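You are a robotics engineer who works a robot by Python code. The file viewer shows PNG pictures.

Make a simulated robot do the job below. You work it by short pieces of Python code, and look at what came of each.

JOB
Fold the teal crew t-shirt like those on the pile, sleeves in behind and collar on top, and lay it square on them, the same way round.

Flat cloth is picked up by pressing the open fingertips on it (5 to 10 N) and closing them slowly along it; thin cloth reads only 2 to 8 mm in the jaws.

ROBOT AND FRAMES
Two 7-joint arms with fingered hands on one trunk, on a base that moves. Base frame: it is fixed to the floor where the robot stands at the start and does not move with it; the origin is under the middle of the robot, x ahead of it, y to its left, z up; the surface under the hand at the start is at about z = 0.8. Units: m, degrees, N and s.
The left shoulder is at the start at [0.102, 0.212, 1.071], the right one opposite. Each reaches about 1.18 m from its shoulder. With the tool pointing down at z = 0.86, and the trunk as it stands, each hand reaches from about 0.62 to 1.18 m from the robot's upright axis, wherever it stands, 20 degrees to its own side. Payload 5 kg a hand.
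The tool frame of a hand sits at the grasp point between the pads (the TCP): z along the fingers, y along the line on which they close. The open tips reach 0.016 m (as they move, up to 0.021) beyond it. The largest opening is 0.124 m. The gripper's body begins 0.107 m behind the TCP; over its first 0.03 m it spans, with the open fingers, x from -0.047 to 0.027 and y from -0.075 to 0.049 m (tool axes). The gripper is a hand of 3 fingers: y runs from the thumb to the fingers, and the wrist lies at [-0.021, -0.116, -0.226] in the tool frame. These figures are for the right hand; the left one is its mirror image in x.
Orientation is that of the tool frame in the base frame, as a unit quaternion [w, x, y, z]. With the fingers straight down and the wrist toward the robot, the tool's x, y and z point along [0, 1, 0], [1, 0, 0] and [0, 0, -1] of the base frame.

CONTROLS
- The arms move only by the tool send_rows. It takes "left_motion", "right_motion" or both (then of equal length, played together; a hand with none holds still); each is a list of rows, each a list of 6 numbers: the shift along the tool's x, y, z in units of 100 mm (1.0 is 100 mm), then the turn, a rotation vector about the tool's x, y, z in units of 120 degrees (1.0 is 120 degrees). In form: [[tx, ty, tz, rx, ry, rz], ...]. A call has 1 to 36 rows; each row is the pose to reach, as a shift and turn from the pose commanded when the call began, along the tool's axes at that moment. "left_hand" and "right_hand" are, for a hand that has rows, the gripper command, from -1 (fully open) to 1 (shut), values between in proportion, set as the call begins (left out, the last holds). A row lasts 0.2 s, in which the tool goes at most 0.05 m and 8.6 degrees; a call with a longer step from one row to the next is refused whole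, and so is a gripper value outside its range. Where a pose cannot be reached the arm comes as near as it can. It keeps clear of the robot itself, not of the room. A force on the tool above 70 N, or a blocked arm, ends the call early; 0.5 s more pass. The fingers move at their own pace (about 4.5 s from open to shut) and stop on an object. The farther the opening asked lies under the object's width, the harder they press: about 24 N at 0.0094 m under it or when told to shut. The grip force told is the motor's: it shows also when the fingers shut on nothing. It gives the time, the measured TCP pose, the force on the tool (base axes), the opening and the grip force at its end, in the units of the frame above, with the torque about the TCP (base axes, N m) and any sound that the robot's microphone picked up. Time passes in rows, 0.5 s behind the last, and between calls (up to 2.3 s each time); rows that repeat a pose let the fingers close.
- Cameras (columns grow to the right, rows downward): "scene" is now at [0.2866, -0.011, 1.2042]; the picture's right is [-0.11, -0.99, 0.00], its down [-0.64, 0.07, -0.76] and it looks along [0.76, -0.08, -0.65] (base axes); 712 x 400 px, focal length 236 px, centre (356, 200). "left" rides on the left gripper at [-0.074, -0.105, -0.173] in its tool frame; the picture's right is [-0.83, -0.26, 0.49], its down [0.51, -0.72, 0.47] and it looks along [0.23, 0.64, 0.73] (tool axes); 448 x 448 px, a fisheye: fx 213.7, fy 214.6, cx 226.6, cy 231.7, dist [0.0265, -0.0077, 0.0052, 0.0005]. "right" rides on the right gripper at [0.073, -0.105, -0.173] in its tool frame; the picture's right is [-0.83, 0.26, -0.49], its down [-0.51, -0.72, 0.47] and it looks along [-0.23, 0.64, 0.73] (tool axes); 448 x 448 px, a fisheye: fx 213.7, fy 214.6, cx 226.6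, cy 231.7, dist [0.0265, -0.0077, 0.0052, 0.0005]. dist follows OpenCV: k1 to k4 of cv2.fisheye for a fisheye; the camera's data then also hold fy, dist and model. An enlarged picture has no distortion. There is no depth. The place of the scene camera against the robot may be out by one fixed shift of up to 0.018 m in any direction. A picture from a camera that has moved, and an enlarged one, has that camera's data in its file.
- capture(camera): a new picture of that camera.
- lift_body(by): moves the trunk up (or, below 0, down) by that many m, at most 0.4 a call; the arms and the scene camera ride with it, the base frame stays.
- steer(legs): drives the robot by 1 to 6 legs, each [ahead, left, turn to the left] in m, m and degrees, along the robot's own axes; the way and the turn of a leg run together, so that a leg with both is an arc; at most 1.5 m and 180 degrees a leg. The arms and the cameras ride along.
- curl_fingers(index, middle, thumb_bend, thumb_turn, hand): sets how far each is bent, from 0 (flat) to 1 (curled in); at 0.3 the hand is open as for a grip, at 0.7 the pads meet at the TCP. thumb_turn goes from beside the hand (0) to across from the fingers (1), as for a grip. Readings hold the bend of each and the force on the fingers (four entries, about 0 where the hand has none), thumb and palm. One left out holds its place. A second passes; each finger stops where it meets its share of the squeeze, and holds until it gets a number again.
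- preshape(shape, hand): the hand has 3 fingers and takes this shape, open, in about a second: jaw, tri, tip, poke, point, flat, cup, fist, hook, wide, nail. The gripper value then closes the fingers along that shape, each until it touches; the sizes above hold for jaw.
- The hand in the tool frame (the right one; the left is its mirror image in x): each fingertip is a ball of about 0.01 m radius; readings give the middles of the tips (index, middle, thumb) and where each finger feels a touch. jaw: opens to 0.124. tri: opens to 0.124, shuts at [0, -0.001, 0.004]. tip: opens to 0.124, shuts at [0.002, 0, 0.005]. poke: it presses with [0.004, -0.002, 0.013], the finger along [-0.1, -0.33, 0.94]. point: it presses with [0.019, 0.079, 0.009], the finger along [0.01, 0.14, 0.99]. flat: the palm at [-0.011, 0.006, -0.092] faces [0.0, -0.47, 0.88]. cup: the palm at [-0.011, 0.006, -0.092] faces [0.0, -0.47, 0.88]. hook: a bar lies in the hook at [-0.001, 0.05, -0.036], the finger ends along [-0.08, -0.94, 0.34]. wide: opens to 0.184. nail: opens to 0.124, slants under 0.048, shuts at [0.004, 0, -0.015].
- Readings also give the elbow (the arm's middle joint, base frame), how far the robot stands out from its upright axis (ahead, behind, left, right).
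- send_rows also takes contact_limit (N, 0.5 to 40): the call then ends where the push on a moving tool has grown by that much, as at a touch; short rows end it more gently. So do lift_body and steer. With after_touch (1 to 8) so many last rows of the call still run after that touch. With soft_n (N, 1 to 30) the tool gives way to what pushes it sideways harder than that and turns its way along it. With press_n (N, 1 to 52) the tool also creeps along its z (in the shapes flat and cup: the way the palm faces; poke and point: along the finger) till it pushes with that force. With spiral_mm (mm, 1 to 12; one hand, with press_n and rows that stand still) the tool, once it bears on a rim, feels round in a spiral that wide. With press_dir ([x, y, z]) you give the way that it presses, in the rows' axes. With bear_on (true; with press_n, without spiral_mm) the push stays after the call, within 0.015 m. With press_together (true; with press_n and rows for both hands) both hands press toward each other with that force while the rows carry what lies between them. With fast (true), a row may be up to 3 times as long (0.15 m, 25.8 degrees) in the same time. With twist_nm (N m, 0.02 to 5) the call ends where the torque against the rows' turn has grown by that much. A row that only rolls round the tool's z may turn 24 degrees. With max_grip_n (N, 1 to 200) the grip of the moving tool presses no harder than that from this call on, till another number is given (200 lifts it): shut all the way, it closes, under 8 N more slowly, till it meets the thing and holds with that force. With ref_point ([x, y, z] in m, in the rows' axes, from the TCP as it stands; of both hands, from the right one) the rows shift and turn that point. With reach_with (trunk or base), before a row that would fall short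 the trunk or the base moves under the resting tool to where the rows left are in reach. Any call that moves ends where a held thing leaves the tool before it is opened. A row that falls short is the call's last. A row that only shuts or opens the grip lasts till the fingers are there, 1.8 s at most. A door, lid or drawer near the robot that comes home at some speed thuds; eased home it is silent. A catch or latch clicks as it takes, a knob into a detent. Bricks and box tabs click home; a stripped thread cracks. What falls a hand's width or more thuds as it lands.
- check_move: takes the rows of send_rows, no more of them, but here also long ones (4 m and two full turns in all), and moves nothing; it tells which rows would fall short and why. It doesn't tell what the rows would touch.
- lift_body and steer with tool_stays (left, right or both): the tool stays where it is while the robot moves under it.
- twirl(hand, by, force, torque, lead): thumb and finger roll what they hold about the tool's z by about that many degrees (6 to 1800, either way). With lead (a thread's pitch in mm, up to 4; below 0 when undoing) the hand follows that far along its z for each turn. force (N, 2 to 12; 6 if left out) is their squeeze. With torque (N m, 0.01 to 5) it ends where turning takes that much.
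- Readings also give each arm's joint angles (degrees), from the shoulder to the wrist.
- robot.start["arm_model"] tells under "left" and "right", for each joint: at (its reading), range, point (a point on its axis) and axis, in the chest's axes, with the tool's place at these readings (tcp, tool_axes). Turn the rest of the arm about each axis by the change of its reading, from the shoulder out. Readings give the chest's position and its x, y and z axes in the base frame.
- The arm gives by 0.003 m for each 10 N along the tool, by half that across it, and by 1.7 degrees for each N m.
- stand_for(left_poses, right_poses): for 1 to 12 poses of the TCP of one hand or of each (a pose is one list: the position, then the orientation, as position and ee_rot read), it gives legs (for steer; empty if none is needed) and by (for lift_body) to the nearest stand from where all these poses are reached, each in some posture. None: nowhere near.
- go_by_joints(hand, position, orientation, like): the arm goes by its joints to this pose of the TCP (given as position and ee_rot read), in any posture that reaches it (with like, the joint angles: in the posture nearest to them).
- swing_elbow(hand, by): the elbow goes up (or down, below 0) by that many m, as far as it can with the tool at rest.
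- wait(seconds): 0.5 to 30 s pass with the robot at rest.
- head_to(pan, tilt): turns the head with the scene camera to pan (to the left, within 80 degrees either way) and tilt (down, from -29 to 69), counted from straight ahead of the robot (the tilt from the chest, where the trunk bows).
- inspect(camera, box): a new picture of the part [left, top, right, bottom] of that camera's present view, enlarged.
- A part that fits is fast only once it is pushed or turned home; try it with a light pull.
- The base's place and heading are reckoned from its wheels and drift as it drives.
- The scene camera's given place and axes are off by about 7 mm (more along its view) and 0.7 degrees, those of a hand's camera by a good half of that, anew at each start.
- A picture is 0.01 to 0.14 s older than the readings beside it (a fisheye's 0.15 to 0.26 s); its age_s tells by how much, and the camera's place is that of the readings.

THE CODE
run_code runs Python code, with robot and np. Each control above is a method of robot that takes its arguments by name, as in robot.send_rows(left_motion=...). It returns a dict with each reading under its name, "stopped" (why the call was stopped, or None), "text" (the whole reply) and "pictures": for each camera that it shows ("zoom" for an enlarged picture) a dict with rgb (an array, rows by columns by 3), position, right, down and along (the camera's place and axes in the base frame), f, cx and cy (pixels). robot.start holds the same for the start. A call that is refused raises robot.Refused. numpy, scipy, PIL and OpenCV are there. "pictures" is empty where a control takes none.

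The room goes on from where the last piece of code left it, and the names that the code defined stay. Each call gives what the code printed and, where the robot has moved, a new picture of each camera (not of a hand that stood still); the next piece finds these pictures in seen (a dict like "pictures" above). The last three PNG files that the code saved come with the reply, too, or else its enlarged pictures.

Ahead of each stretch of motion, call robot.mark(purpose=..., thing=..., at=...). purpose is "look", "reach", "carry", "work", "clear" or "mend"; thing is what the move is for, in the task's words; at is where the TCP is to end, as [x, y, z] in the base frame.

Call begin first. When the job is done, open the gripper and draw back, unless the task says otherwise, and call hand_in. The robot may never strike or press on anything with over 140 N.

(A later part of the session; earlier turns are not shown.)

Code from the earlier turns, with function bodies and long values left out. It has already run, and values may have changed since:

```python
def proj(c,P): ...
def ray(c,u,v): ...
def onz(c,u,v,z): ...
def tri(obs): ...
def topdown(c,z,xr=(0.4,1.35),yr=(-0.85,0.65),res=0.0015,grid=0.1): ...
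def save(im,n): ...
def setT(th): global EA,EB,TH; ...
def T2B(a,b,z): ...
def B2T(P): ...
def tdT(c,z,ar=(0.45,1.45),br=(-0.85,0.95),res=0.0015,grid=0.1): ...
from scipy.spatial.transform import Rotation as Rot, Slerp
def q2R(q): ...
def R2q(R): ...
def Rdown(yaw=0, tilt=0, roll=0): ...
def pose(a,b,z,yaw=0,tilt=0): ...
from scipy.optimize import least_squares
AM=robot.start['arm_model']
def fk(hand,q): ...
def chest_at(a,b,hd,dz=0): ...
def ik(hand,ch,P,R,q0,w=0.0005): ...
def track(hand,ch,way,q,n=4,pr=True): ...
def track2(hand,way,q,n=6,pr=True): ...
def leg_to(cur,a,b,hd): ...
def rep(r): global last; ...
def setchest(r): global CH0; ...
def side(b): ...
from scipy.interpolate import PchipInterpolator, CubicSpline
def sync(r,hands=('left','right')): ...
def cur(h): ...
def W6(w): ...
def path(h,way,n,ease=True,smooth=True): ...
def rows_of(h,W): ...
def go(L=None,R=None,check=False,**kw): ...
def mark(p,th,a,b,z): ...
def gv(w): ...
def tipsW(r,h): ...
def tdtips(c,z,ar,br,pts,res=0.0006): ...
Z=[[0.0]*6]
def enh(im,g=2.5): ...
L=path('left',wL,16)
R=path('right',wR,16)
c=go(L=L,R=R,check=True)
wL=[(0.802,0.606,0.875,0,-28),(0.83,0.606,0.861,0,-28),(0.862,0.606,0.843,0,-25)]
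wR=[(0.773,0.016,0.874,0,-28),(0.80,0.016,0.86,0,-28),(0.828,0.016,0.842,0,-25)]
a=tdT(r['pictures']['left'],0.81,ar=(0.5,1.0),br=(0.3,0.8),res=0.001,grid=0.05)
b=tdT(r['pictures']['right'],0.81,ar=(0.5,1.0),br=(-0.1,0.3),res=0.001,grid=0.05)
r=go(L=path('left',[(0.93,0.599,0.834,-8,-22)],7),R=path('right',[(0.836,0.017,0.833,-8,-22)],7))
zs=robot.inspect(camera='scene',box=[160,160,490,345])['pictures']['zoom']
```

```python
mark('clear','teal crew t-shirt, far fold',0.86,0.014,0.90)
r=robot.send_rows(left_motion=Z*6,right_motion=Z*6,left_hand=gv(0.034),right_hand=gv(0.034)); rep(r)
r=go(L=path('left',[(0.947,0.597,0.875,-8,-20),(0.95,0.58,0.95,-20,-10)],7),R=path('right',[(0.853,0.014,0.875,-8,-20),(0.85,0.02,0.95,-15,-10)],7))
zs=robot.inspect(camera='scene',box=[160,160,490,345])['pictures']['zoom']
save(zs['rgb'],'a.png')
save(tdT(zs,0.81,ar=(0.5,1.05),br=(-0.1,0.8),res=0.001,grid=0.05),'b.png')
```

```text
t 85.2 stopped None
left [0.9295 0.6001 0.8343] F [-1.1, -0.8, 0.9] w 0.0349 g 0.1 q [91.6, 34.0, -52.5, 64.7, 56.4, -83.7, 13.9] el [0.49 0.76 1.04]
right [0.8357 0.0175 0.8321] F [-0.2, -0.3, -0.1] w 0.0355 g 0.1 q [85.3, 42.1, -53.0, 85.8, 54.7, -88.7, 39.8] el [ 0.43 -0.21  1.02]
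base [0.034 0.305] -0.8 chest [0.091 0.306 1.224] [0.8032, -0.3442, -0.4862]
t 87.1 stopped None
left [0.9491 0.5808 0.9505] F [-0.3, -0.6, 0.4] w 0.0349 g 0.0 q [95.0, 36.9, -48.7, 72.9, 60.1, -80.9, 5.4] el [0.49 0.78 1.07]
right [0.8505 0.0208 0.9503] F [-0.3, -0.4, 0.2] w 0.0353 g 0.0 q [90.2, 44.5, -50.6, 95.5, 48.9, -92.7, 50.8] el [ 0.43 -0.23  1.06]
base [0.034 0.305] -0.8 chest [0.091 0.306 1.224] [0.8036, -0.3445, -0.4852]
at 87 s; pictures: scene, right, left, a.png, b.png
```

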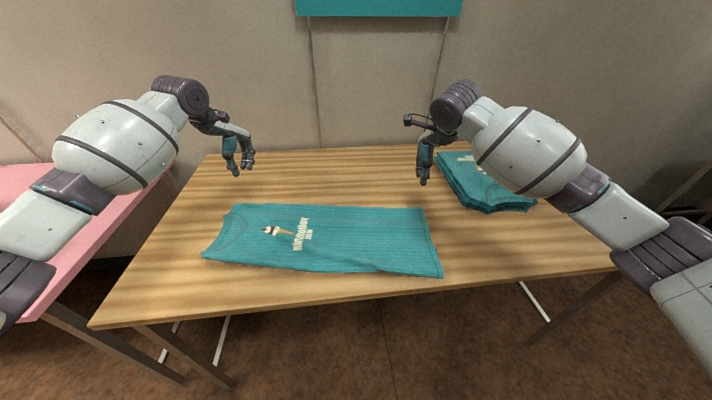

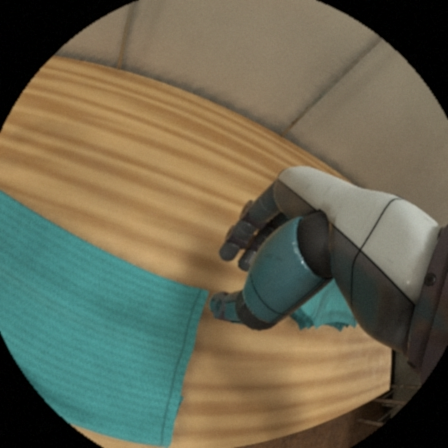

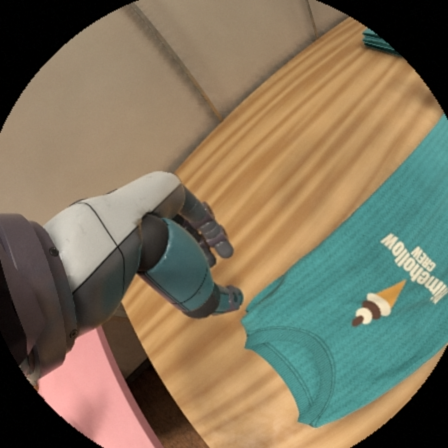

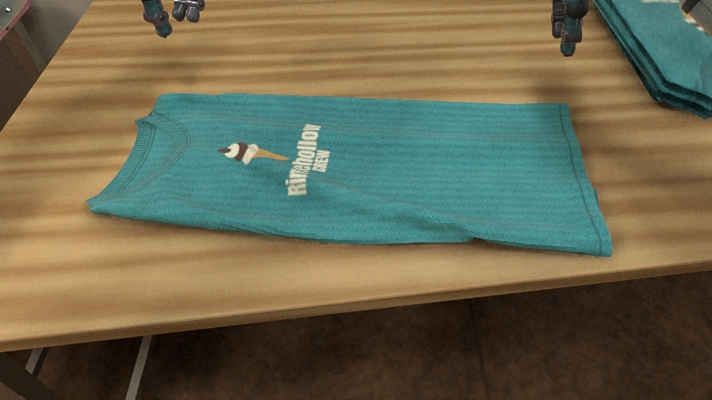

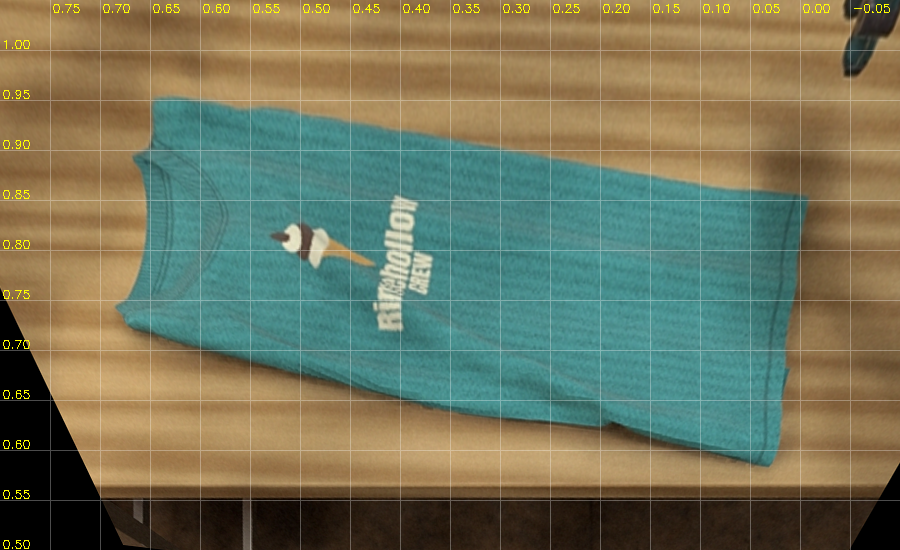

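```python
setchest(last)
def ikm(hand,ch,P,R,q0):
    rg=np.array(AM[hand]['range']); q0=np.clip(np.array(q0,float),rg[:,0]+1.1,rg[:,1]-1.1)
    def f(q):
        p,r,_=fk(hand,q); p=ch[0]+ch[1]@p; r=ch[1]@r
        m=np.minimum(q-rg[:,0],rg[:,1]-q)
        return np.r_[(p-P)*30,Rot.from_matrix(r@R.T).as_rotvec()*6,np.maximum(0,25-m)*0.002,(q-q0)*1e-5]
    s=least_squares(f,q0,bounds=(rg[:,0]+0.5,rg[:,1]-0.5),max_nfev=60)
    e=f(s.x); pts=ch[0]+fk(hand,s.x)[2]@ch[1].T
    return s.x,np.linalg.norm(e[:3])/30,np.degrees(np.linalg.norm(e[3:6])/6),pts,np.minimum(s.x-rg[:,0],rg[:,1]-s.x).min()
def segd(a,b,c,d):
    A=a+np.linspace(0,1,15)[:,None]*(b-a);B=c+np.linspace(0,1,15)[:,None]*(d-c)
    return np.linalg.norm(A[:,None]-B[None],axis=2).min()
for st in [(0.034,0.305,0),(0.0,0.45,-15),(0.0,0.55,-20),(0.0,0.55,-35),(0.05,0.65,-35),(0.05,0.65,-50),(0.1,0.75,-45),(0.05,0.75,-30),(0.1,0.6,-35),(0.15,0.8,-55)]:
    ch=chest_at(*st); out=[]
    for z in (0.82,1.2):
        ql,el,rl,pl,ml=ikm('left',ch,T2B(0.872,0.309,z),Rdown(-99),[95,30,-46,60,80,-75,-50])
        qr,er_,rr,pr,mr=ikm('right',ch,T2B(0.668,0.34,z),Rdown(-99),[115,8,-92,85,60,-108,135])
        print(st,z,'L',np.round(ql).astype(int),'m%.0f e%.3f'%(ml,el),'R',np.round(qr).astype(int),'m%.0f e%.3f %.1f'%(mr,er_,rr),'gap %.2f'%segd(pl[3],pl[5],pr[3],pr[5]),np.round(B2T(pl[3]),2),np.round(B2T(pr[3]),2))
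print(robot.stand_for(left_poses=[pose(0.872,0.309,0.82,-99),pose(0.872,0.309,1.2,-99)],right_poses=[pose(0.668,0.34,0.82,-99),pose(0.668,0.34,1.2,-99)])['text'])
```

```text
(0.034, 0.305, 0) 0.82 L [ 93  19 -60  62  92 -79 -66] m36 e0.000 R [ 111   12 -100   90   83 -114  171] m1 e0.013 8.2 gap 0.09 [0.53 0.65 1.03] [0.58 0.03 1.14]
(0.034, 0.305, 0) 1.2 L [125  20 -71  59 116 -90 -54] m25 e0.000 R [ 167    3 -125   91  130 -104  161] m3 e0.000 0.0 gap 0.13 [0.57 0.65 1.27] [0.44 0.1  1.56]
(0.0, 0.45, -15) 0.82 L [ 90  23 -53  61  86 -77 -60] m38 e0.000 R [ 130    0 -125   89   95  -92  168] m4 e0.000 0.0 gap 0.12 [0.56 0.69 1.02] [0.48 0.13 1.29]
(0.0, 0.45, -15) 1.2 L [122  25 -64  58 106 -90 -47] m25 e0.000 R [ 162    2 -120   87  119 -105  149] m8 e0.000 0.0 gap 0.16 [0.6  0.69 1.25] [0.37 0.14 1.53]
(0.0, 0.55, -20) 0.82 L [ 93  21 -57  57  87 -72 -56] m43 e0.000 R [ 129    5 -124   90   88  -92  162] m10 e0.000 0.0 gap 0.14 [0.59 0.72 1.03] [0.44 0.15 1.28]
(0.0, 0.55, -20) 1.2 L [120  21 -59  54  99 -90 -44] m25 e0.000 R [ 161    7 -119   88  112 -104  143] m9 e0.000 0.0 gap 0.17 [0.62 0.7  1.24] [0.34 0.18 1.52]
(0.0, 0.55, -35) 0.82 L [ 83  42 -46  71  87 -72 -50] m43 e0.000 R [ 124  -11 -117   80   84  -96  154] m12 e0.000 0.0 gap 0.16 [0.61 0.75 1.01] [0.39 0.17 1.24]
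(0.0, 0.55, -35) 1.2 L [117  43 -57  68 100 -90 -37] m25 e0.000 R [ 157   -8 -110   77  109 -105  137] m10 e0.000 0.0 gap 0.19 [0.66 0.72 1.22] [0.31 0.21 1.5 ]
(0.05, 0.65, -35) 0.82 L [ 85  35 -49  72  81 -69 -42] m46 e0.000 R [ 128    0 -121   91   82  -92  155] m17 e0.000 0.0 gap 0.18 [0.66 0.79 1.  ] [0.4  0.18 1.27]
(0.05, 0.65, -35) 1.2 L [114  34 -52  70  92 -90 -29] m25 e0.000 R [ 159    4 -113   89  106 -103  136] m11 e0.000 0.0 gap 0.21 [0.71 0.75 1.2 ] [0.3  0.22 1.51]
(0.05, 0.65, -50) 0.82 L [ 73  55 -41  82  87 -65 -38] m50 e0.000 R [ 122  -14 -114   81   75  -96  146] m9 e0.000 0.0 gap 0.20 [0.69 0.81 1.02] [0.35 0.21 1.22]
(0.05, 0.65, -50) 1.2 L [110  56 -48  80  95 -90 -25] m25 e0.000 R [ 156  -11 -104   79  102 -103  130] m12 e0.000 0.0 gap 0.22 [0.74 0.76 1.19] [0.28 0.25 1.49]
(0.1, 0.75, -45) 0.82 L [ 83  41 -51  78  79 -64 -31] m51 e0.000 R [ 127    1 -120   93   75  -90  147] m24 e0.000 0.0 gap 0.21 [0.74 0.83 1.01] [0.36 0.23 1.26]
(0.1, 0.75, -45) 1.2 L [111  38 -47  75  87 -90 -21] m25 e0.000 R [ 157    5 -110   91  100 -101  129] m13 e0.000 0.0 gap 0.23 [0.78 0.77 1.19] [0.27 0.27 1.5 ]
(0.05, 0.75, -30) 0.82 L [ 95  17 -58  53  83 -66 -46] m40 e0.000 R [ 127   15 -122   94   76  -91  149] m23 e0.000 0.0 gap 0.18 [0.65 0.78 1.04] [0.37 0.21 1.26]
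(0.05, 0.75, -30) 1.2 L [119  14 -52  50  86 -88 -35] m27 e0.000 R [ 159   17 -118   92  100 -102  131] m11 e0.000 0.0 gap 0.19 [0.67 0.74 1.23] [0.28 0.25 1.5 ]
(0.1, 0.6, -35) 0.82 L [ 80  43 -50  86  82 -67 -35] m48 e0.000 R [ 129   -1 -121   99   84  -93  163] m9 e0.000 0.0 gap 0.20 [0.71 0.81 1.  ] [0.45 0.15 1.28]
(0.1, 0.6, -35) 1.2 L [111  42 -50  84  95 -90 -22] m25 e0.000 R [ 160    4 -109   97  109 -104  144] m10 e0.000 0.0 gap 0.22 [0.76 0.76 1.19] [0.34 0.17 1.52]
(0.15, 0.8, -55) 0.82 L [ 76  49 -45  86  76 -62 -22] m53 e0.000 R [ 124   -1 -117   93   70  -91  142] m22 e0.000 0.0 gap 0.23 [0.8  0.85 1.01] [0.33 0.25 1.24]
(0.15, 0.8, -55) 1.2 L [108  48 -44  84  85 -90 -12] m25 e0.000 R [ 156    3 -106   91   96  -99  124] m14 e0.000 0.0 gap 0.24 [0.84 0.78 1.17] [0.25 0.3  1.49]
legs: [[0.15, 0.0, 0.0]]
by: 0.0
at 87 s; pictures: scene
```

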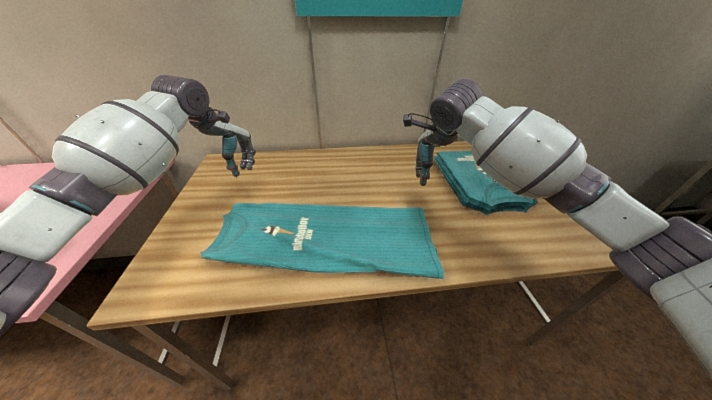

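```python
mark('reach','teal crew t-shirt, both edges at the cross fold',0.668,0.34,0.86)
leg=leg_to(last['robot x, y, heading'],0.08,0.72,-40); print(leg)
r=robot.steer(legs=[leg]); rep(r); sync(r)
sc2=robot.capture(camera='scene')['pictures']['scene']
save(tdT(sc2,0.81,ar=(0.5,1.25),br=(-0.55,0.8),res=0.00125,grid=0.05),'b.png')
print(cur('left'),cur('right'))
```

```text
[-0.10300637432727726, 0.41292423745141504, -39.2]
t 91.3 stopped None
left [0.9612 0.3489 0.9503] F [-0.9, -0.2, 0.5] w 0.0349 g 0.2 q [95.0, 36.9, -48.7, 72.9, 60.1, -80.9, 5.5] el [0.73 0.79 1.07]
right [ 0.5312 -0.0242  0.9488] F [-0.3, -0.2, 0.3] w 0.0353 g 0.0 q [90.0, 44.6, -50.6, 95.6, 48.8, -92.6, 50.9] el [0.05 0.05 1.06]
base [0.077 0.717] -39.8 chest [0.121 0.676 1.224] [0.4078, -0.7732, -0.4857]
[  0.96124743   0.34891288   0.9503     -58.62356121 -10.12140591
   0.0952408 ] [ 5.31181377e-01 -2.41651499e-02  9.48800000e-01 -5.41173691e+01
 -1.01651565e+01  3.70426840e-02]
at 91 s; pictures: scene, right, left, b.png
```

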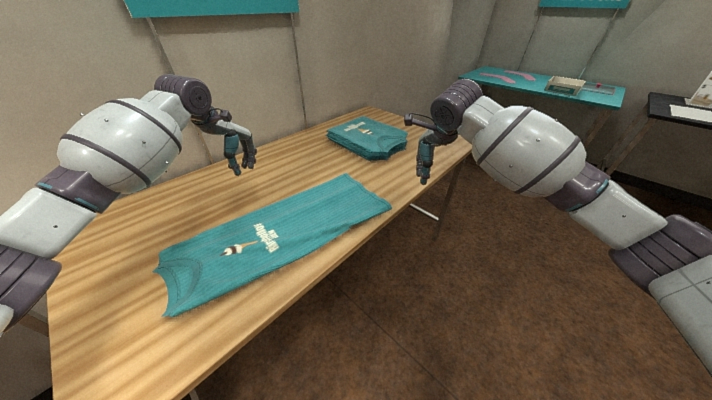

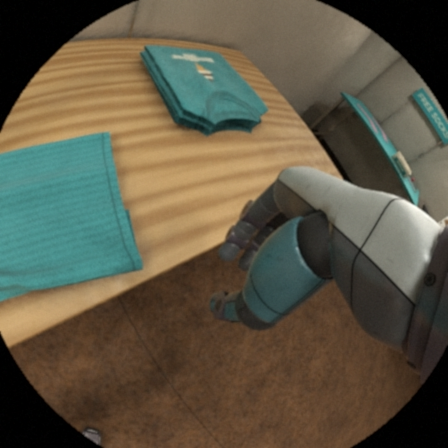

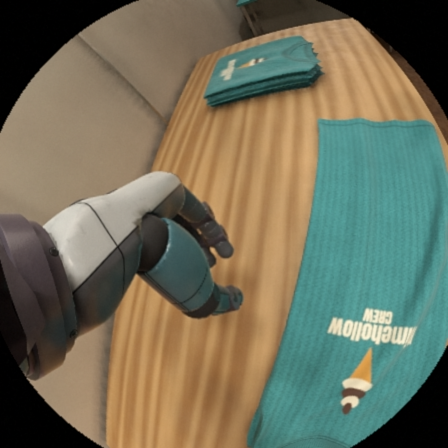

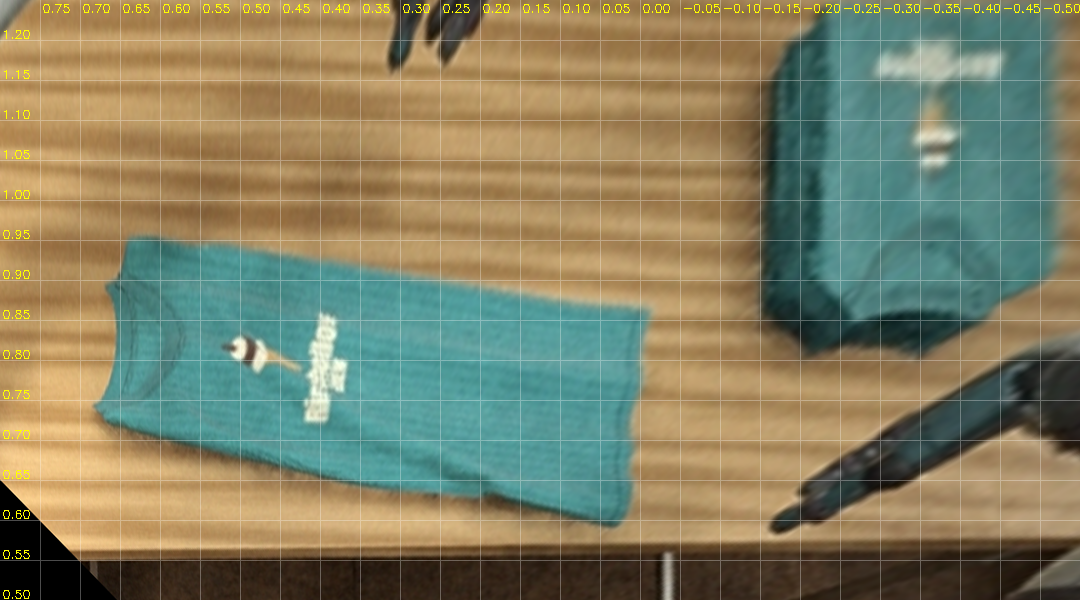

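```python
L=path('left',[(0.92,0.325,0.92,-80,-4),(0.876,0.308,0.865,-98,0)],14);R=path('right',[(0.61,0.2,0.93,-80,-4),(0.674,0.336,0.865,-98,0)],14)
c=go(L=L,R=R,check=True)
if 'every row' in c['text']:
    r=go(L=L,R=R,left_hand=gv(0.066),right_hand=gv(0.066))
    cl=robot.capture(camera='left')['pictures']['left'];cr=robot.capture(camera='right')['pictures']['right']
    tp=np.vstack([tipsW(r,'left'),tipsW(r,'right')])
    save(np.hstack([tdtips(cl,0.81,(0.58,1.0),(-0.05,0.5),tp,res=0.0009),tdtips(cr,0.81,(0.58,1.0),(-0.05,0.5),tp,res=0.0009)]),'a.png')
```

```text
every row is in reach
left fingertips at the last pose, as now bent (base frame): [[0.907, -0.07, 0.86], [0.928, -0.082, 0.86], [0.942, -0.026, 0.862]]
right fingertips at the last pose, as now bent (base frame): [[0.746, 0.025, 0.86], [0.724, 0.038, 0.86], [0.766, 0.077, 0.862]]
t 94.7 stopped None
left [0.8766 0.3088 0.8652] F [-0.2, -0.2, 0.5] w 0.0628 g 0.1 q [85.4, 35.6, -45.9, 75.6, 77.4, -71.7, -33.4] el [0.7  0.8  1.01]
right [0.674  0.3362 0.8657] F [-0.2, 0.0, 0.2] w 0.0643 g 0.0 q [116.2, 8.8, -101.4, 93.9, 64.2, -108.3, 142.4] el [0.34 0.17 1.18]
base [0.077 0.717] -39.8 chest [0.121 0.676 1.223] [0.4074, -0.7728, -0.4866]
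at 95 s; pictures: scene, right, left, a.png
```

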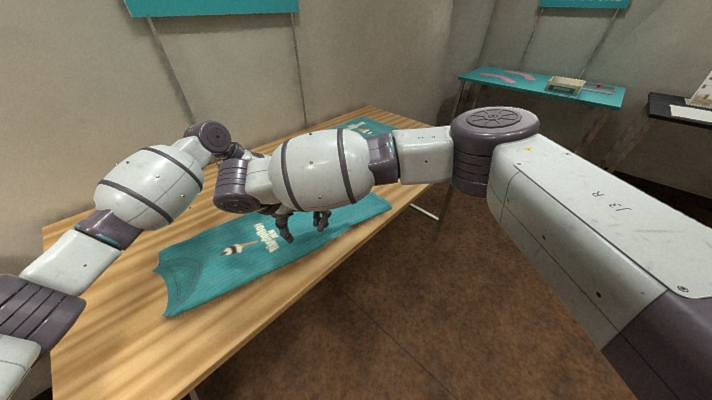

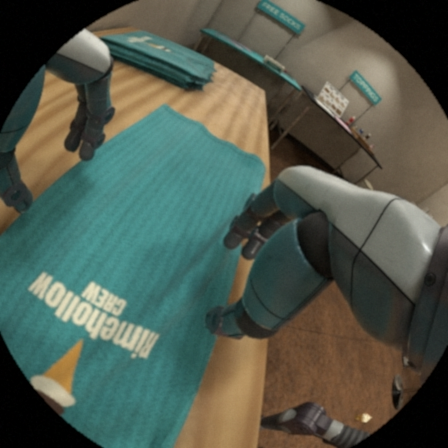

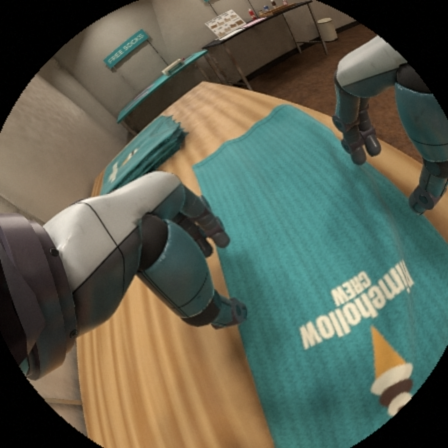

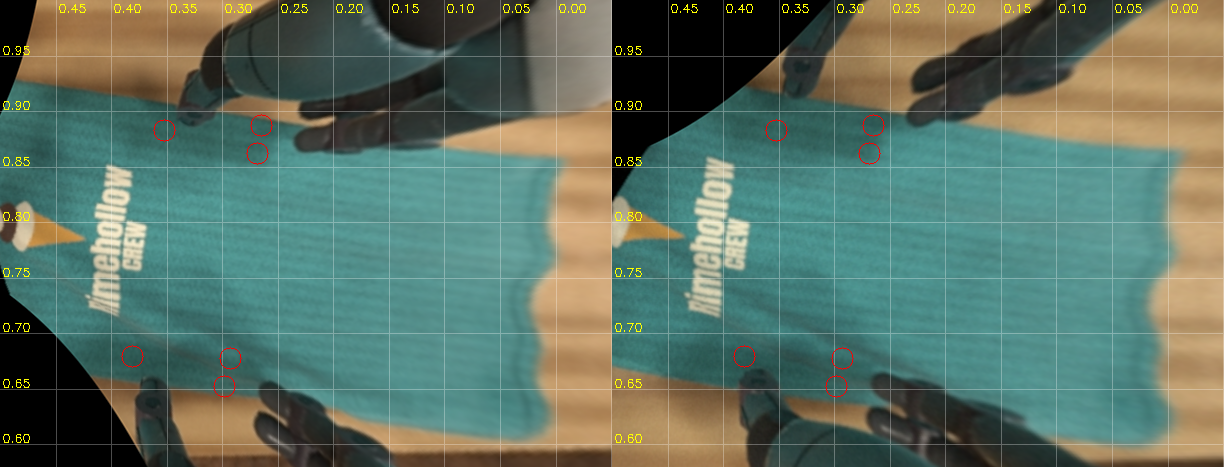

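```python
mark('reach','teal crew t-shirt, both edges at the cross fold',0.675,0.339,0.82)
r=go(L=path('left',[(0.872,0.311,0.827,-98,0)],4),R=path('right',[(0.675,0.339,0.828,-98,0)],4))
r=robot.send_rows(left_motion=Z*8,right_motion=Z*8,press_n=8); rep(r)
mark('work','pinch the t-shirt at the cross fold',0.675,0.339,0.82)
r=robot.send_rows(left_motion=Z*8,right_motion=Z*8,press_n=8,left_hand=1,right_hand=1); rep(r); print(r['left_fingertips'],r['right_fingertips'])
zl=robot.inspect(camera='left',box=[170,200,310,340])
zr=robot.inspect(camera='right',box=[140,200,280,340])
```

```text
t 95.9 stopped None
left [0.8723 0.3117 0.8271] F [0.0, -0.3, 0.6] w 0.0628 g 0.1 q [82.7, 35.4, -45.9, 75.2, 76.6, -69.3, -34.8] el [0.7  0.81 0.99]
right [0.6753 0.3391 0.8282] F [-0.4, -0.1, 0.4] w 0.0644 g 0.1 q [113.4, 8.0, -102.6, 92.1, 61.8, -107.0, 143.0] el [0.35 0.17 1.16]
base [0.077 0.717] -39.8 chest [0.122 0.676 1.223] [0.4073, -0.7728, -0.4867]
t 97.9 stopped None
left [0.872  0.3123 0.8161] F [0.9, -0.2, 7.0] w 0.0653 g 0.0 q [82.0, 35.1, -45.9, 74.6, 76.3, -68.4, -35.5] el [0.69 0.81 0.99]
right [0.6746 0.3397 0.8182] F [-0.7, -1.4, 9.4] w 0.0662 g 0.1 q [112.5, 7.9, -102.9, 91.6, 61.0, -106.5, 143.1] el [0.35 0.18 1.15]
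base [0.077 0.717] -39.8 chest [0.12  0.677 1.224] [0.4078, -0.7734, -0.4854]
t 103.0 stopped None
left [0.8726 0.3119 0.8167] F [0.3, -0.9, 8.5] w 0.0 g 23.7 q [82.1, 35.1, -45.9, 74.6, 76.2, -68.5, -35.5] el [0.69 0.81 0.99]
right [0.675  0.3405 0.8188] F [0.3, -0.3, 8.3] w 0.0 g 23.4 q [112.4, 7.9, -102.7, 91.7, 60.9, -106.5, 143.1] el [0.35 0.18 1.15]
base [0.077 0.717] -39.8 chest [0.12  0.677 1.224] [0.4078, -0.7733, -0.4855]
[[-0.0109, 0.0037, 0.0047], [0.0142, 0.0056, 0.0048], [0.0003, -0.0188, 0.0036]] [[0.0122, 0.0028, 0.0051], [-0.0171, 0.0049, 0.0044], [0.0003, -0.0203, 0.0043]]
at 103 s; pictures: scene, right, left, 119_zoom.png, 120_zoom.png
```

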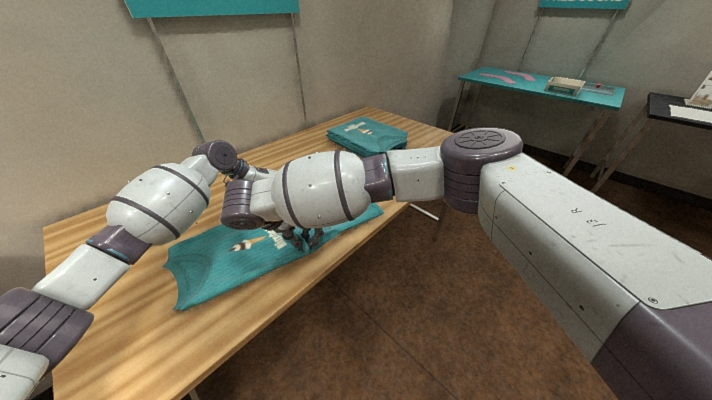

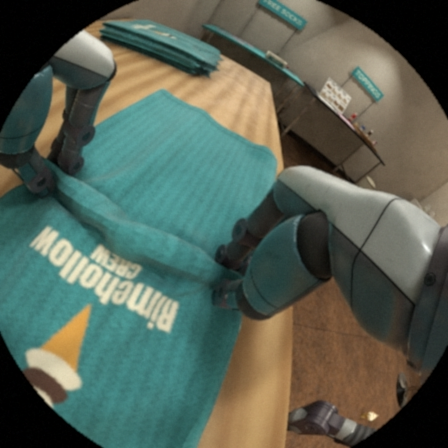

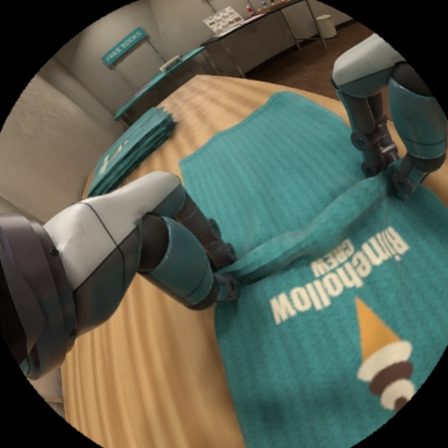

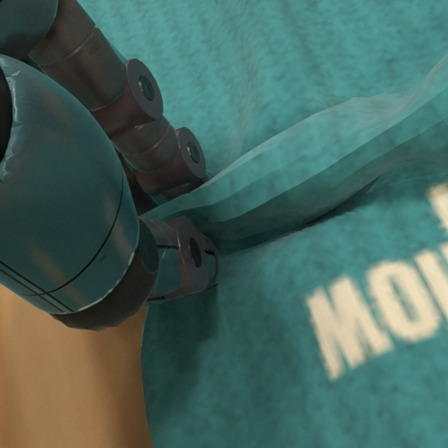

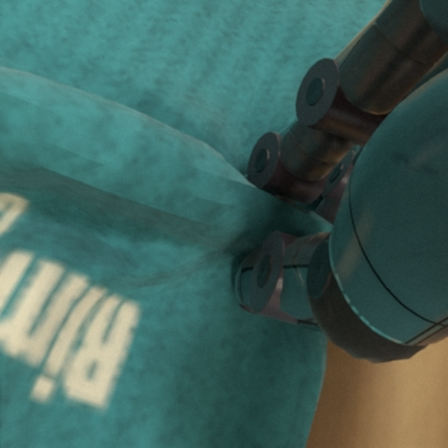

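```python
sync(last)
def pair(a,b,z,yaw,tilt=0,hs=0.1):
    y=np.radians(yaw); n=np.array([-np.sin(y),np.cos(y)])
    return (a+hs*n[0],b+hs*n[1],z,yaw,tilt),(a-hs*n[0],b-hs*n[1],z,yaw,tilt)
def curpair():
    l,r_=cur('left'),cur('right'); d=l[:2]-r_[:2]
    return np.r_[(l[:3]+r_[:3])/2,np.degrees(np.arctan2(-d[0],d[1])),(l[4]+r_[4])/2,np.linalg.norm(d)/2]
def ppath(way,n,ease=True):
    W=np.array([curpair()]+[list(w) for w in way],float)
    d=np.maximum(np.linalg.norm(np.diff(W[:,:3],axis=0),axis=1),1e-4)
    d=np.maximum(d,np.linalg.norm(np.diff(W[:,3:5],axis=0),axis=1)*0.004)
    s=np.r_[0,np.cumsum(d)]/d.sum(); t=np.arange(1,n+1)/n
    if ease: t=0.35*t+0.65*(0.5-0.5*np.cos(np.pi*t))
    X=PchipInterpolator(s,W)(t); P=[pair(*x) for x in X]
    return dict(L=[p[0] for p in P],R=[p[1] for p in P])
print(curpair())
mark('carry','teal crew t-shirt, lifted by its cross fold',0.675,0.34,1.22)
r=go(**ppath([(0.774,0.328,0.94,-98,0,0.1)],7)); print(r['left_fingertips'],r['right_fingertips'])
zs=robot.inspect(camera='scene',box=[160,170,420,320])
```

```text
[ 7.73772555e-01  3.26189646e-01  8.17750000e-01 -9.82521524e+01
 -6.00534510e-02  9.98385822e-02]
resync left [-0.0001  0.0002 -0.0043]
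t 105.1 stopped None
left [0.8729 0.3143 0.9357] F [-0.3, -0.5, -0.1] w 0.0 g 23.8 q [88.9, 36.4, -44.3, 78.0, 78.9, -76.9, -30.8] el [0.71 0.8  1.04]
right [0.6755 0.3412 0.9364] F [-0.2, -0.2, -0.4] w 0.0 g 23.5 q [127.5, 7.2, -106.3, 94.8, 76.0, -104.9, 143.7] el [0.35 0.18 1.28]
base [0.077 0.717] -39.8 chest [0.121 0.677 1.225] [0.408, -0.774, -0.4842]
[[-0.0109, 0.0037, 0.0047], [0.0152, 0.0059, 0.0057], [0.0003, -0.0188, 0.0036]] [[0.0091, 0.0033, 0.005], [-0.0171, 0.0049, 0.0044], [-0.0009, -0.0183, 0.0037]]
at 106 s; pictures: scene, right, left, 123_zoom.png
```

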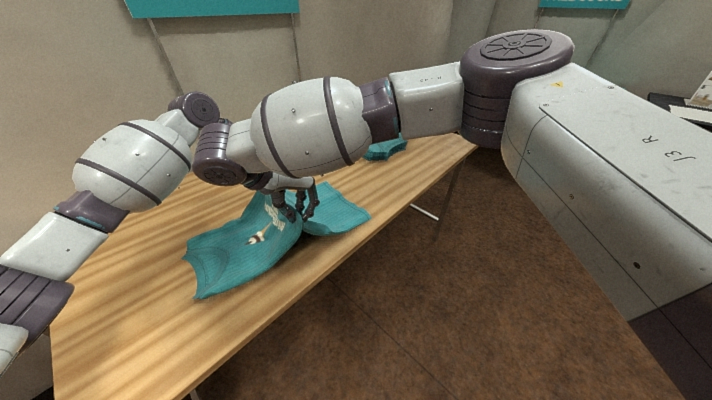

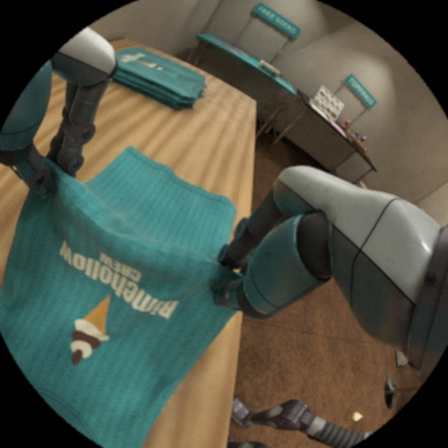

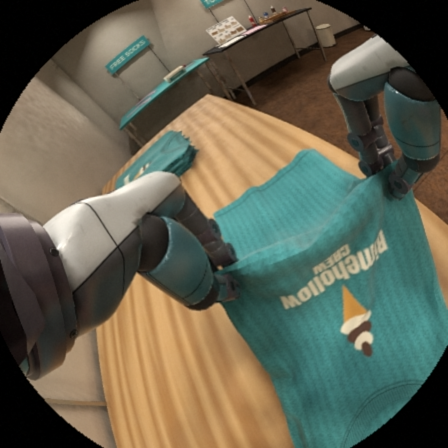

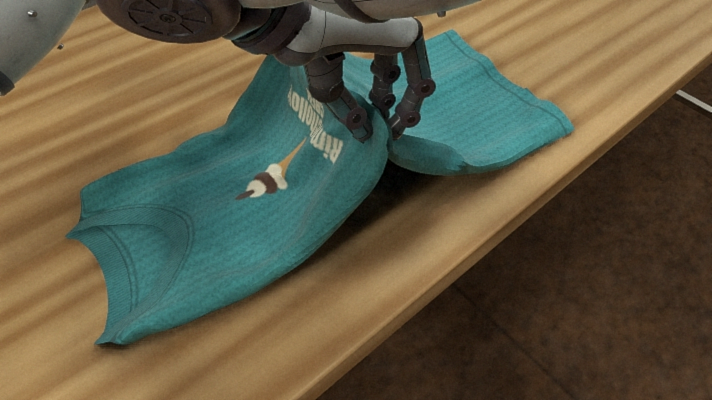

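```python
pp=ppath([(0.775,0.328,1.12,-98,0,0.102),(0.785,0.32,1.225,-92,0,0.102)],14)
c=go(**pp,check=True)
if 'every row' in c['text']:
    r=go(**pp); print(r['left_fingertips'],r['right_fingertips'])
    zs=robot.inspect(camera='scene',box=[150,80,450,300])
```

```text
every row is in reach
left fingertips at the last pose, as now bent (base frame): [[0.928, -0.046, 1.22], [0.951, -0.058, 1.22], [0.948, -0.029, 1.221]]
right fingertips at the last pose, as now bent (base frame): [[0.764, 0.028, 1.216], [0.739, 0.038, 1.216], [0.763, 0.054, 1.217]]
resync right [ 0.0015 -0.0017 -0.0037]
t 109.0 stopped None
left [0.8867 0.317  1.2251] F [-0.5, -0.3, -0.8] w 0.0 g 24.2 q [111.8, 32.8, -42.0, 71.3, 80.4, -93.7, -19.6] el [0.74 0.75 1.19]
right [0.6851 0.3225 1.2213] F [0.0, -0.2, -0.5] w 0.0 g 24.0 q [152.3, 8.7, -103.3, 88.1, 93.1, -106.2, 123.3] el [0.29 0.21 1.47]
base [0.077 0.717] -39.8 chest [0.121 0.676 1.224] [0.4077, -0.7733, -0.4857]
[[-0.0109, 0.0037, 0.0047], [0.0152, 0.0059, 0.0057], [0.0003, -0.0188, 0.0036]] [[0.0091, 0.0033, 0.005], [-0.0171, 0.0049, 0.0044], [0.0007, -0.019, 0.0043]]
at 110 s; pictures: scene, right, left, 127_zoom.png
```

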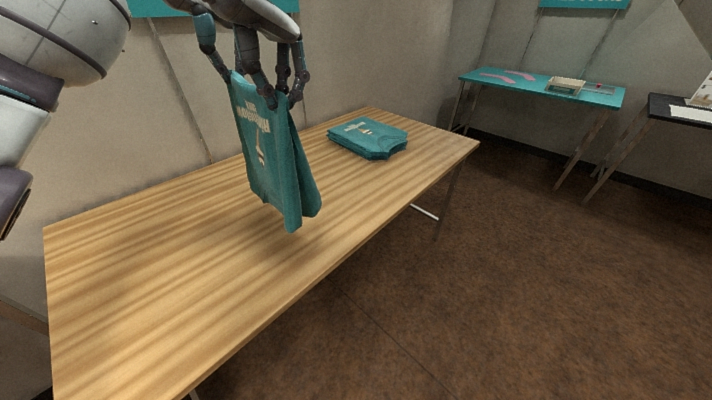

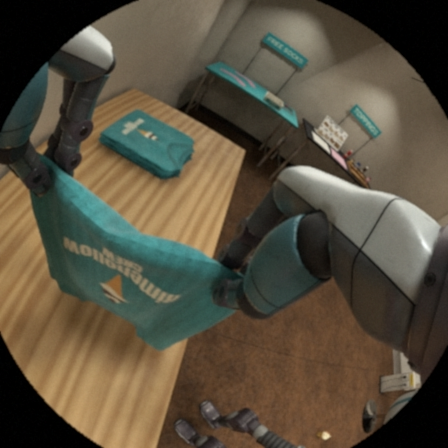

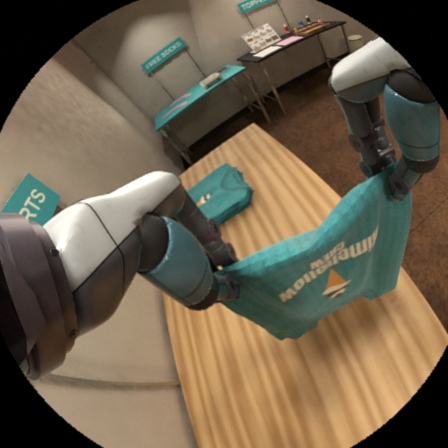

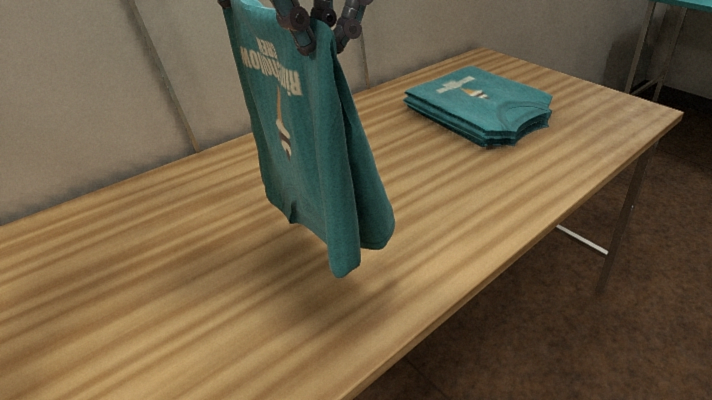

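```python
zs=zs['pictures']['zoom']; cl=seen['left'];cr=seen['right']
for n,obs in dict(nearSh=[(zs,340,277),(cr,163,350)],farSh=[(zs,272,203),(cr,60,288)],neckF=[(zs,291,222),(cl,318,322)]).items():
    P,e=tri(obs); print(n,np.round(B2T(P),3),e)
for z in (0.9,0.92,0.94): print('hem corner',np.round(B2T(onz(zs,380,249,z)),3),np.round(B2T(onz(zs,395,220,z)),3))
pp=ppath([(0.70,0.31,1.245,-68,0,0.102),(0.60,0.285,1.25,-40,0,0.102)],14)
c=go(**pp,check=True)
S3=(0.15,-0.30,0,0)
way=[(0.82,1.25,0),(0.85,1.18,5),(1.0,1.05,10),(1.14,0.87,-10)]
_=track2('left',[(a,-0.2,z,0,t)+S3 for a,z,t in way],[100,40,-45,120,60,-105,55])
_=track2('right',[(a,-0.4,z,0,t)+S3 for a,z,t in way],[140,40,-85,120,80,-90,75])
zz=robot.inspect(camera='scene',box=[240,140,340,240])
```

```text
nearSh [0.651 0.384 0.918] [array([-4.7,  2.3]), array([ 1.8, -2.4])]
farSh [0.913 0.359 0.887] [array([-5.8,  1.8]), array([ 3., -3.])]
neckF [0.846 0.349 0.882] [array([ 0.6, -0.3]), array([0.1, 0.4])]
hem corner [0.67  0.295 0.9  ] [0.706 0.236 0.9  ]
hem corner [0.652 0.306 0.92 ] [0.687 0.25  0.92 ]
hem corner [0.634 0.317 0.94 ] [0.667 0.263 0.94 ]
every row is in reach
left fingertips at the last pose, as now bent (base frame): [[0.745, 0.072, 1.244], [0.769, 0.082, 1.244], [0.744, 0.098, 1.245]]
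right fingertips at the last pose, as now bent (base frame): [[0.584, -0.013, 1.246], [0.561, -0.026, 1.246], [0.564, 0.003, 1.247]]
left [0.82, -0.2, 1.25, 0.0, 0.0, 0.15, -0.3, 0.0, 0.0] [ 115   36  -50  115   65 -114   63] err 0.000 0.0 elbow [0.63 0.17 1.21]
left [0.85, -0.2, 1.18, 0.0, 5.0, 0.15, -0.3, 0.0, 0.0] [ 109   38  -53  119   55 -106   62] err 0.000 0.0 elbow [0.61 0.19 1.17]
left [1.0, -0.2, 1.05, 0.0, 10.0, 0.15, -0.3, 0.0, 0.0] [101  36 -61 103  39 -85  56] err 0.000 0.0 elbow [0.62 0.17 1.1 ]
left [1.14, -0.2, 0.87, 0.0, -10.0, 0.15, -0.3, 0.0, 0.0] [101  17 -64  54  49 -73  33] err 0.000 0.0 elbow [0.67 0.02 1.08]
right [0.82, -0.4, 1.25, 0.0, 0.0, 0.15, -0.3, 0.0, 0.0] [143  45 -84 116  80 -91  70] err 0.000 0.0 elbow [ 0.56 -0.82  1.36]
right [0.85, -0.4, 1.18, 0.0, 5.0, 0.15, -0.3, 0.0, 0.0] [137  47 -88 119  68 -85  73] err 0.000 0.0 elbow [ 0.56 -0.83  1.33]
right [1.0, -0.4, 1.05, 0.0, 10.0, 0.15, -0.3, 0.0, 0.0] [126  41 -94 103  51 -69  71] err 0.000 0.0 elbow [ 0.61 -0.8   1.26]
right [1.14, -0.4, 0.87, 0.0, -10.0, 0.15, -0.3, 0.0, 0.0] [114  20 -94  55  72 -61  40] err 0.000 0.0 elbow [ 0.68 -0.64  1.17]
at 111 s; pictures: scene, 130_zoom.png
```

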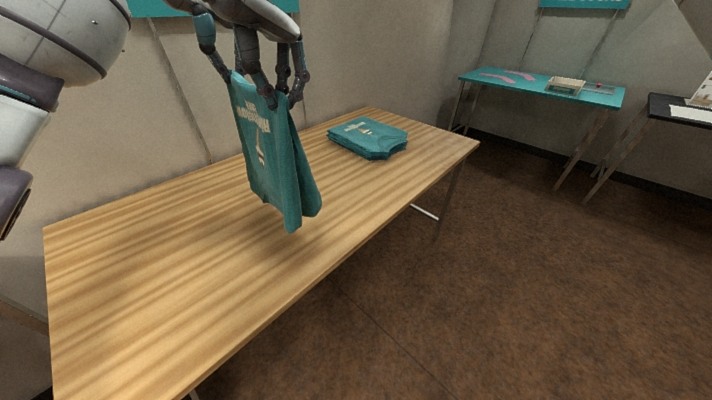

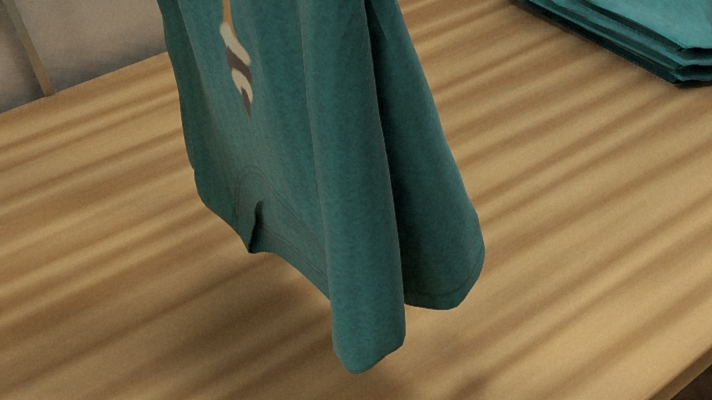

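```python
mark('carry','folded teal crew t-shirt, to the pile',0.81,-0.40,1.25)
r=go(**pp); print(r['left_fingertips'],r['right_fingertips'])
leg=leg_to(last['robot x, y, heading'],0.14,-0.30,0); print(leg)
r=robot.steer(legs=[leg]); rep(r); sync(r); print(curpair())
```

```text
t 114.5 stopped None
left [0.6642 0.3626 1.2489] F [-0.2, -0.3, -0.3] w 0.0 g 23.6 q [125.2, 41.3, -62.3, 114.7, 71.4, -104.4, 65.0] el [0.75 0.81 1.27]
right [0.5351 0.2067 1.2503] F [0.0, -0.2, -0.5] w 0.0 g 23.8 q [150.6, 44.2, -93.6, 114.5, 83.0, -85.2, 70.5] el [0.04 0.06 1.4 ]
base [0.077 0.717] -39.8 chest [0.122 0.676 1.222] [0.4071, -0.7723, -0.4876]
[[-0.0114, 0.0026, 0.005], [0.0153, 0.0061, 0.0055], [0.0035, -0.0187, 0.0041]] [[0.0101, 0.0049, 0.0058], [-0.0173, 0.0038, 0.0055], [0.0028, -0.0189, 0.0051]]
[0.41356849582991495, -0.9540478831141879, 39.79999999999999]
t 123.6 stopped None
left [ 0.8186 -0.1833  1.2492] F [0.1, -0.6, -0.4] w 0.0 g 23.9 q [125.2, 41.3, -62.3, 114.7, 71.4, -104.4, 65.0] el [0.59 0.21 1.27]
right [ 0.8203 -0.3859  1.2505] F [0.2, -0.1, -0.5] w 0.0 g 24.1 q [150.6, 44.2, -93.6, 114.5, 83.1, -85.2, 70.5] el [ 0.54 -0.81  1.4 ]
base [ 0.142 -0.293] 0.5 chest [ 0.202 -0.293  1.223] [0.8091, -0.3284, -0.4873]
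[ 0.81947571 -0.28456115  1.24985     0.46751805  0.0310445   0.10129763]
at 124 s; pictures: scene, right, left
```

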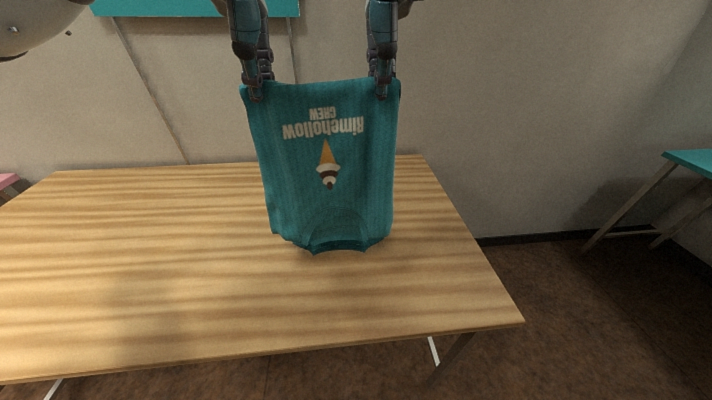

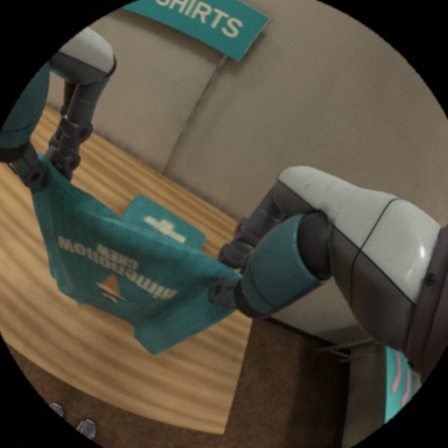

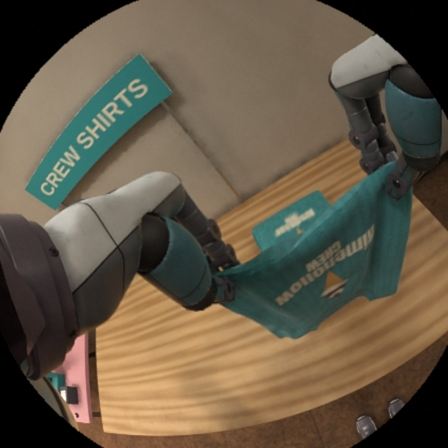

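```python
zl=robot.inspect(camera='left',box=[235,170,345,280])['pictures']['zoom']
zr=robot.inspect(camera='right',box=[110,175,220,285])['pictures']['zoom']
zs=robot.inspect(camera='scene',box=[255,190,405,275])['pictures']['zoom']
save(np.hstack([tdT(zl,0.842,ar=(0.95,1.25),br=(-0.5,-0.1),res=0.0007,grid=0.05),tdT(zr,0.842,ar=(0.95,1.25),br=(-0.5,-0.1),res=0.0007,grid=0.05)]),'a.png')
save(zs['rgb'],'b.png')
save(np.hstack([tdT(seen[k],0.80,ar=(0.5,1.4),br=(-0.75,0.1),res=0.002,grid=0.1) for k in ('scene','left','right')]),'c.png')
```

```text
at 125 s; pictures: a.png, b.png, c.png
```

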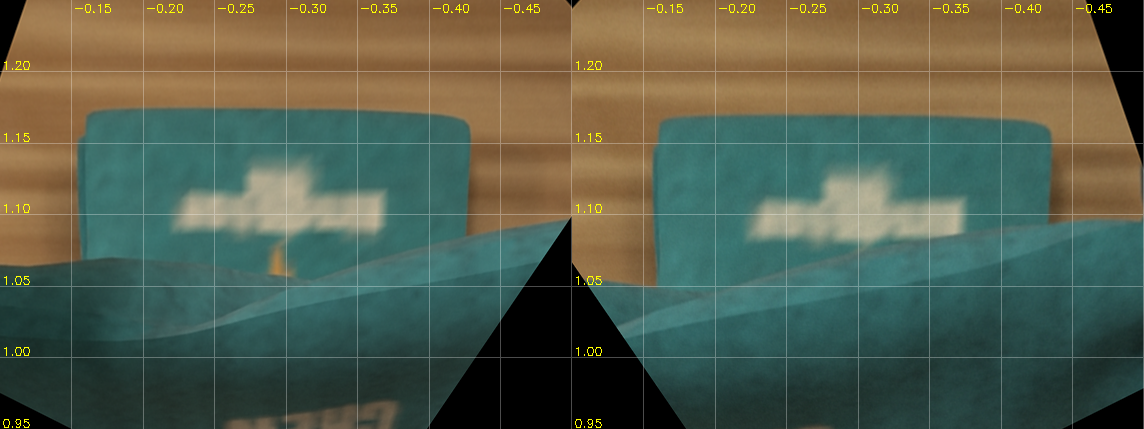

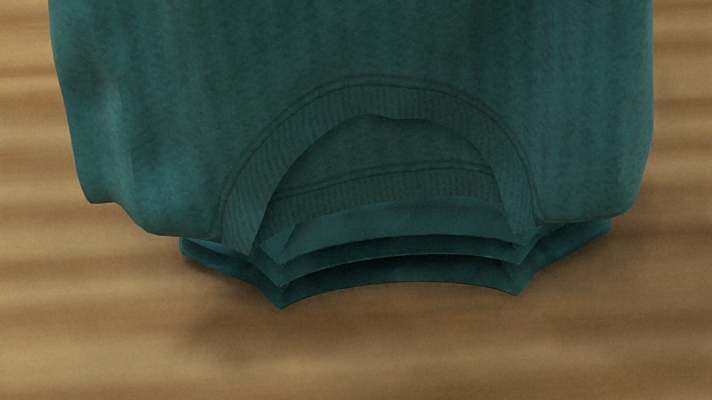

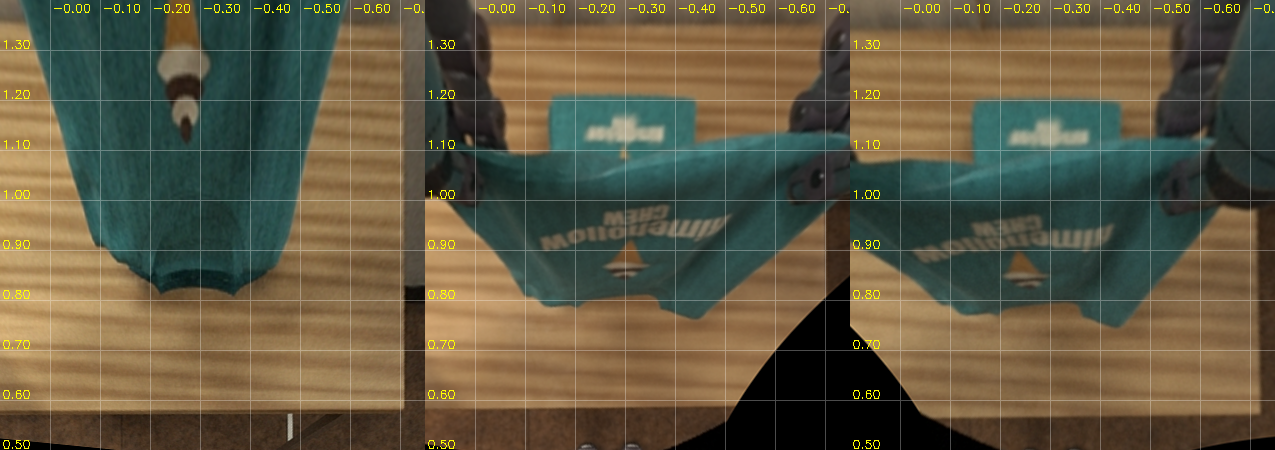

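```python
for n,(u,v,z) in dict(topNL=(281,265,0.836),topNR=(522,246,0.836),midNL=(281,285,0.822),midNR=(521,266,0.822),botNL=(280,309,0.806),botNR=(518,295,0.806),botSL=(181,252,0.806),botSR=(611,229,0.806)).items(): print(n,np.round(B2T(onz(zs,u,v,z)),3))
zl2=robot.inspect(camera='left',box=[260,230,420,390])['pictures']['zoom']
zr2=robot.inspect(camera='right',box=[40,220,200,380])['pictures']['zoom']
def ona(c,u,v,a):
    d=ray(c,u,v); return B2T(c['position']+d*(a-c['position']@EA)/(d@EA))
for n,(u,v) in dict(NL=(248,256),NR=(530,246),SL=(88,203),SR=(640,200),edgeL=(52,20),edgeR=(654,60)).items(): print(n,np.round(ona(zs,u,v,0.79),3),np.round(ona(zs,u,v,0.77),3))
save(np.hstack([zl2['rgb'],zr2['rgb']]),'a.png')
```

```text
topNL [ 0.815 -0.228  0.836]
topNR [ 0.815 -0.37   0.836]
midNL [ 0.812 -0.226  0.822]
midNR [ 0.812 -0.37   0.822]
botNL [ 0.806 -0.224  0.806]
botNR [ 0.802 -0.367  0.806]
botSL [ 0.856 -0.161  0.806]
botSR [ 0.848 -0.433  0.806]
NL [ 0.79  -0.215  0.877] [ 0.77  -0.22   0.901]
NR [ 0.79  -0.371  0.867] [ 0.77  -0.367  0.891]
SL [ 0.79  -0.141  0.928] [ 0.77  -0.149  0.949]
SR [ 0.79  -0.431  0.898] [ 0.77  -0.424  0.921]
edgeL [ 0.79  -0.152  1.047] [ 0.77  -0.16   1.063]
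edgeR [ 0.79  -0.428  1.   ] [ 0.77  -0.422  1.018]
at 125 s; pictures: a.png
```

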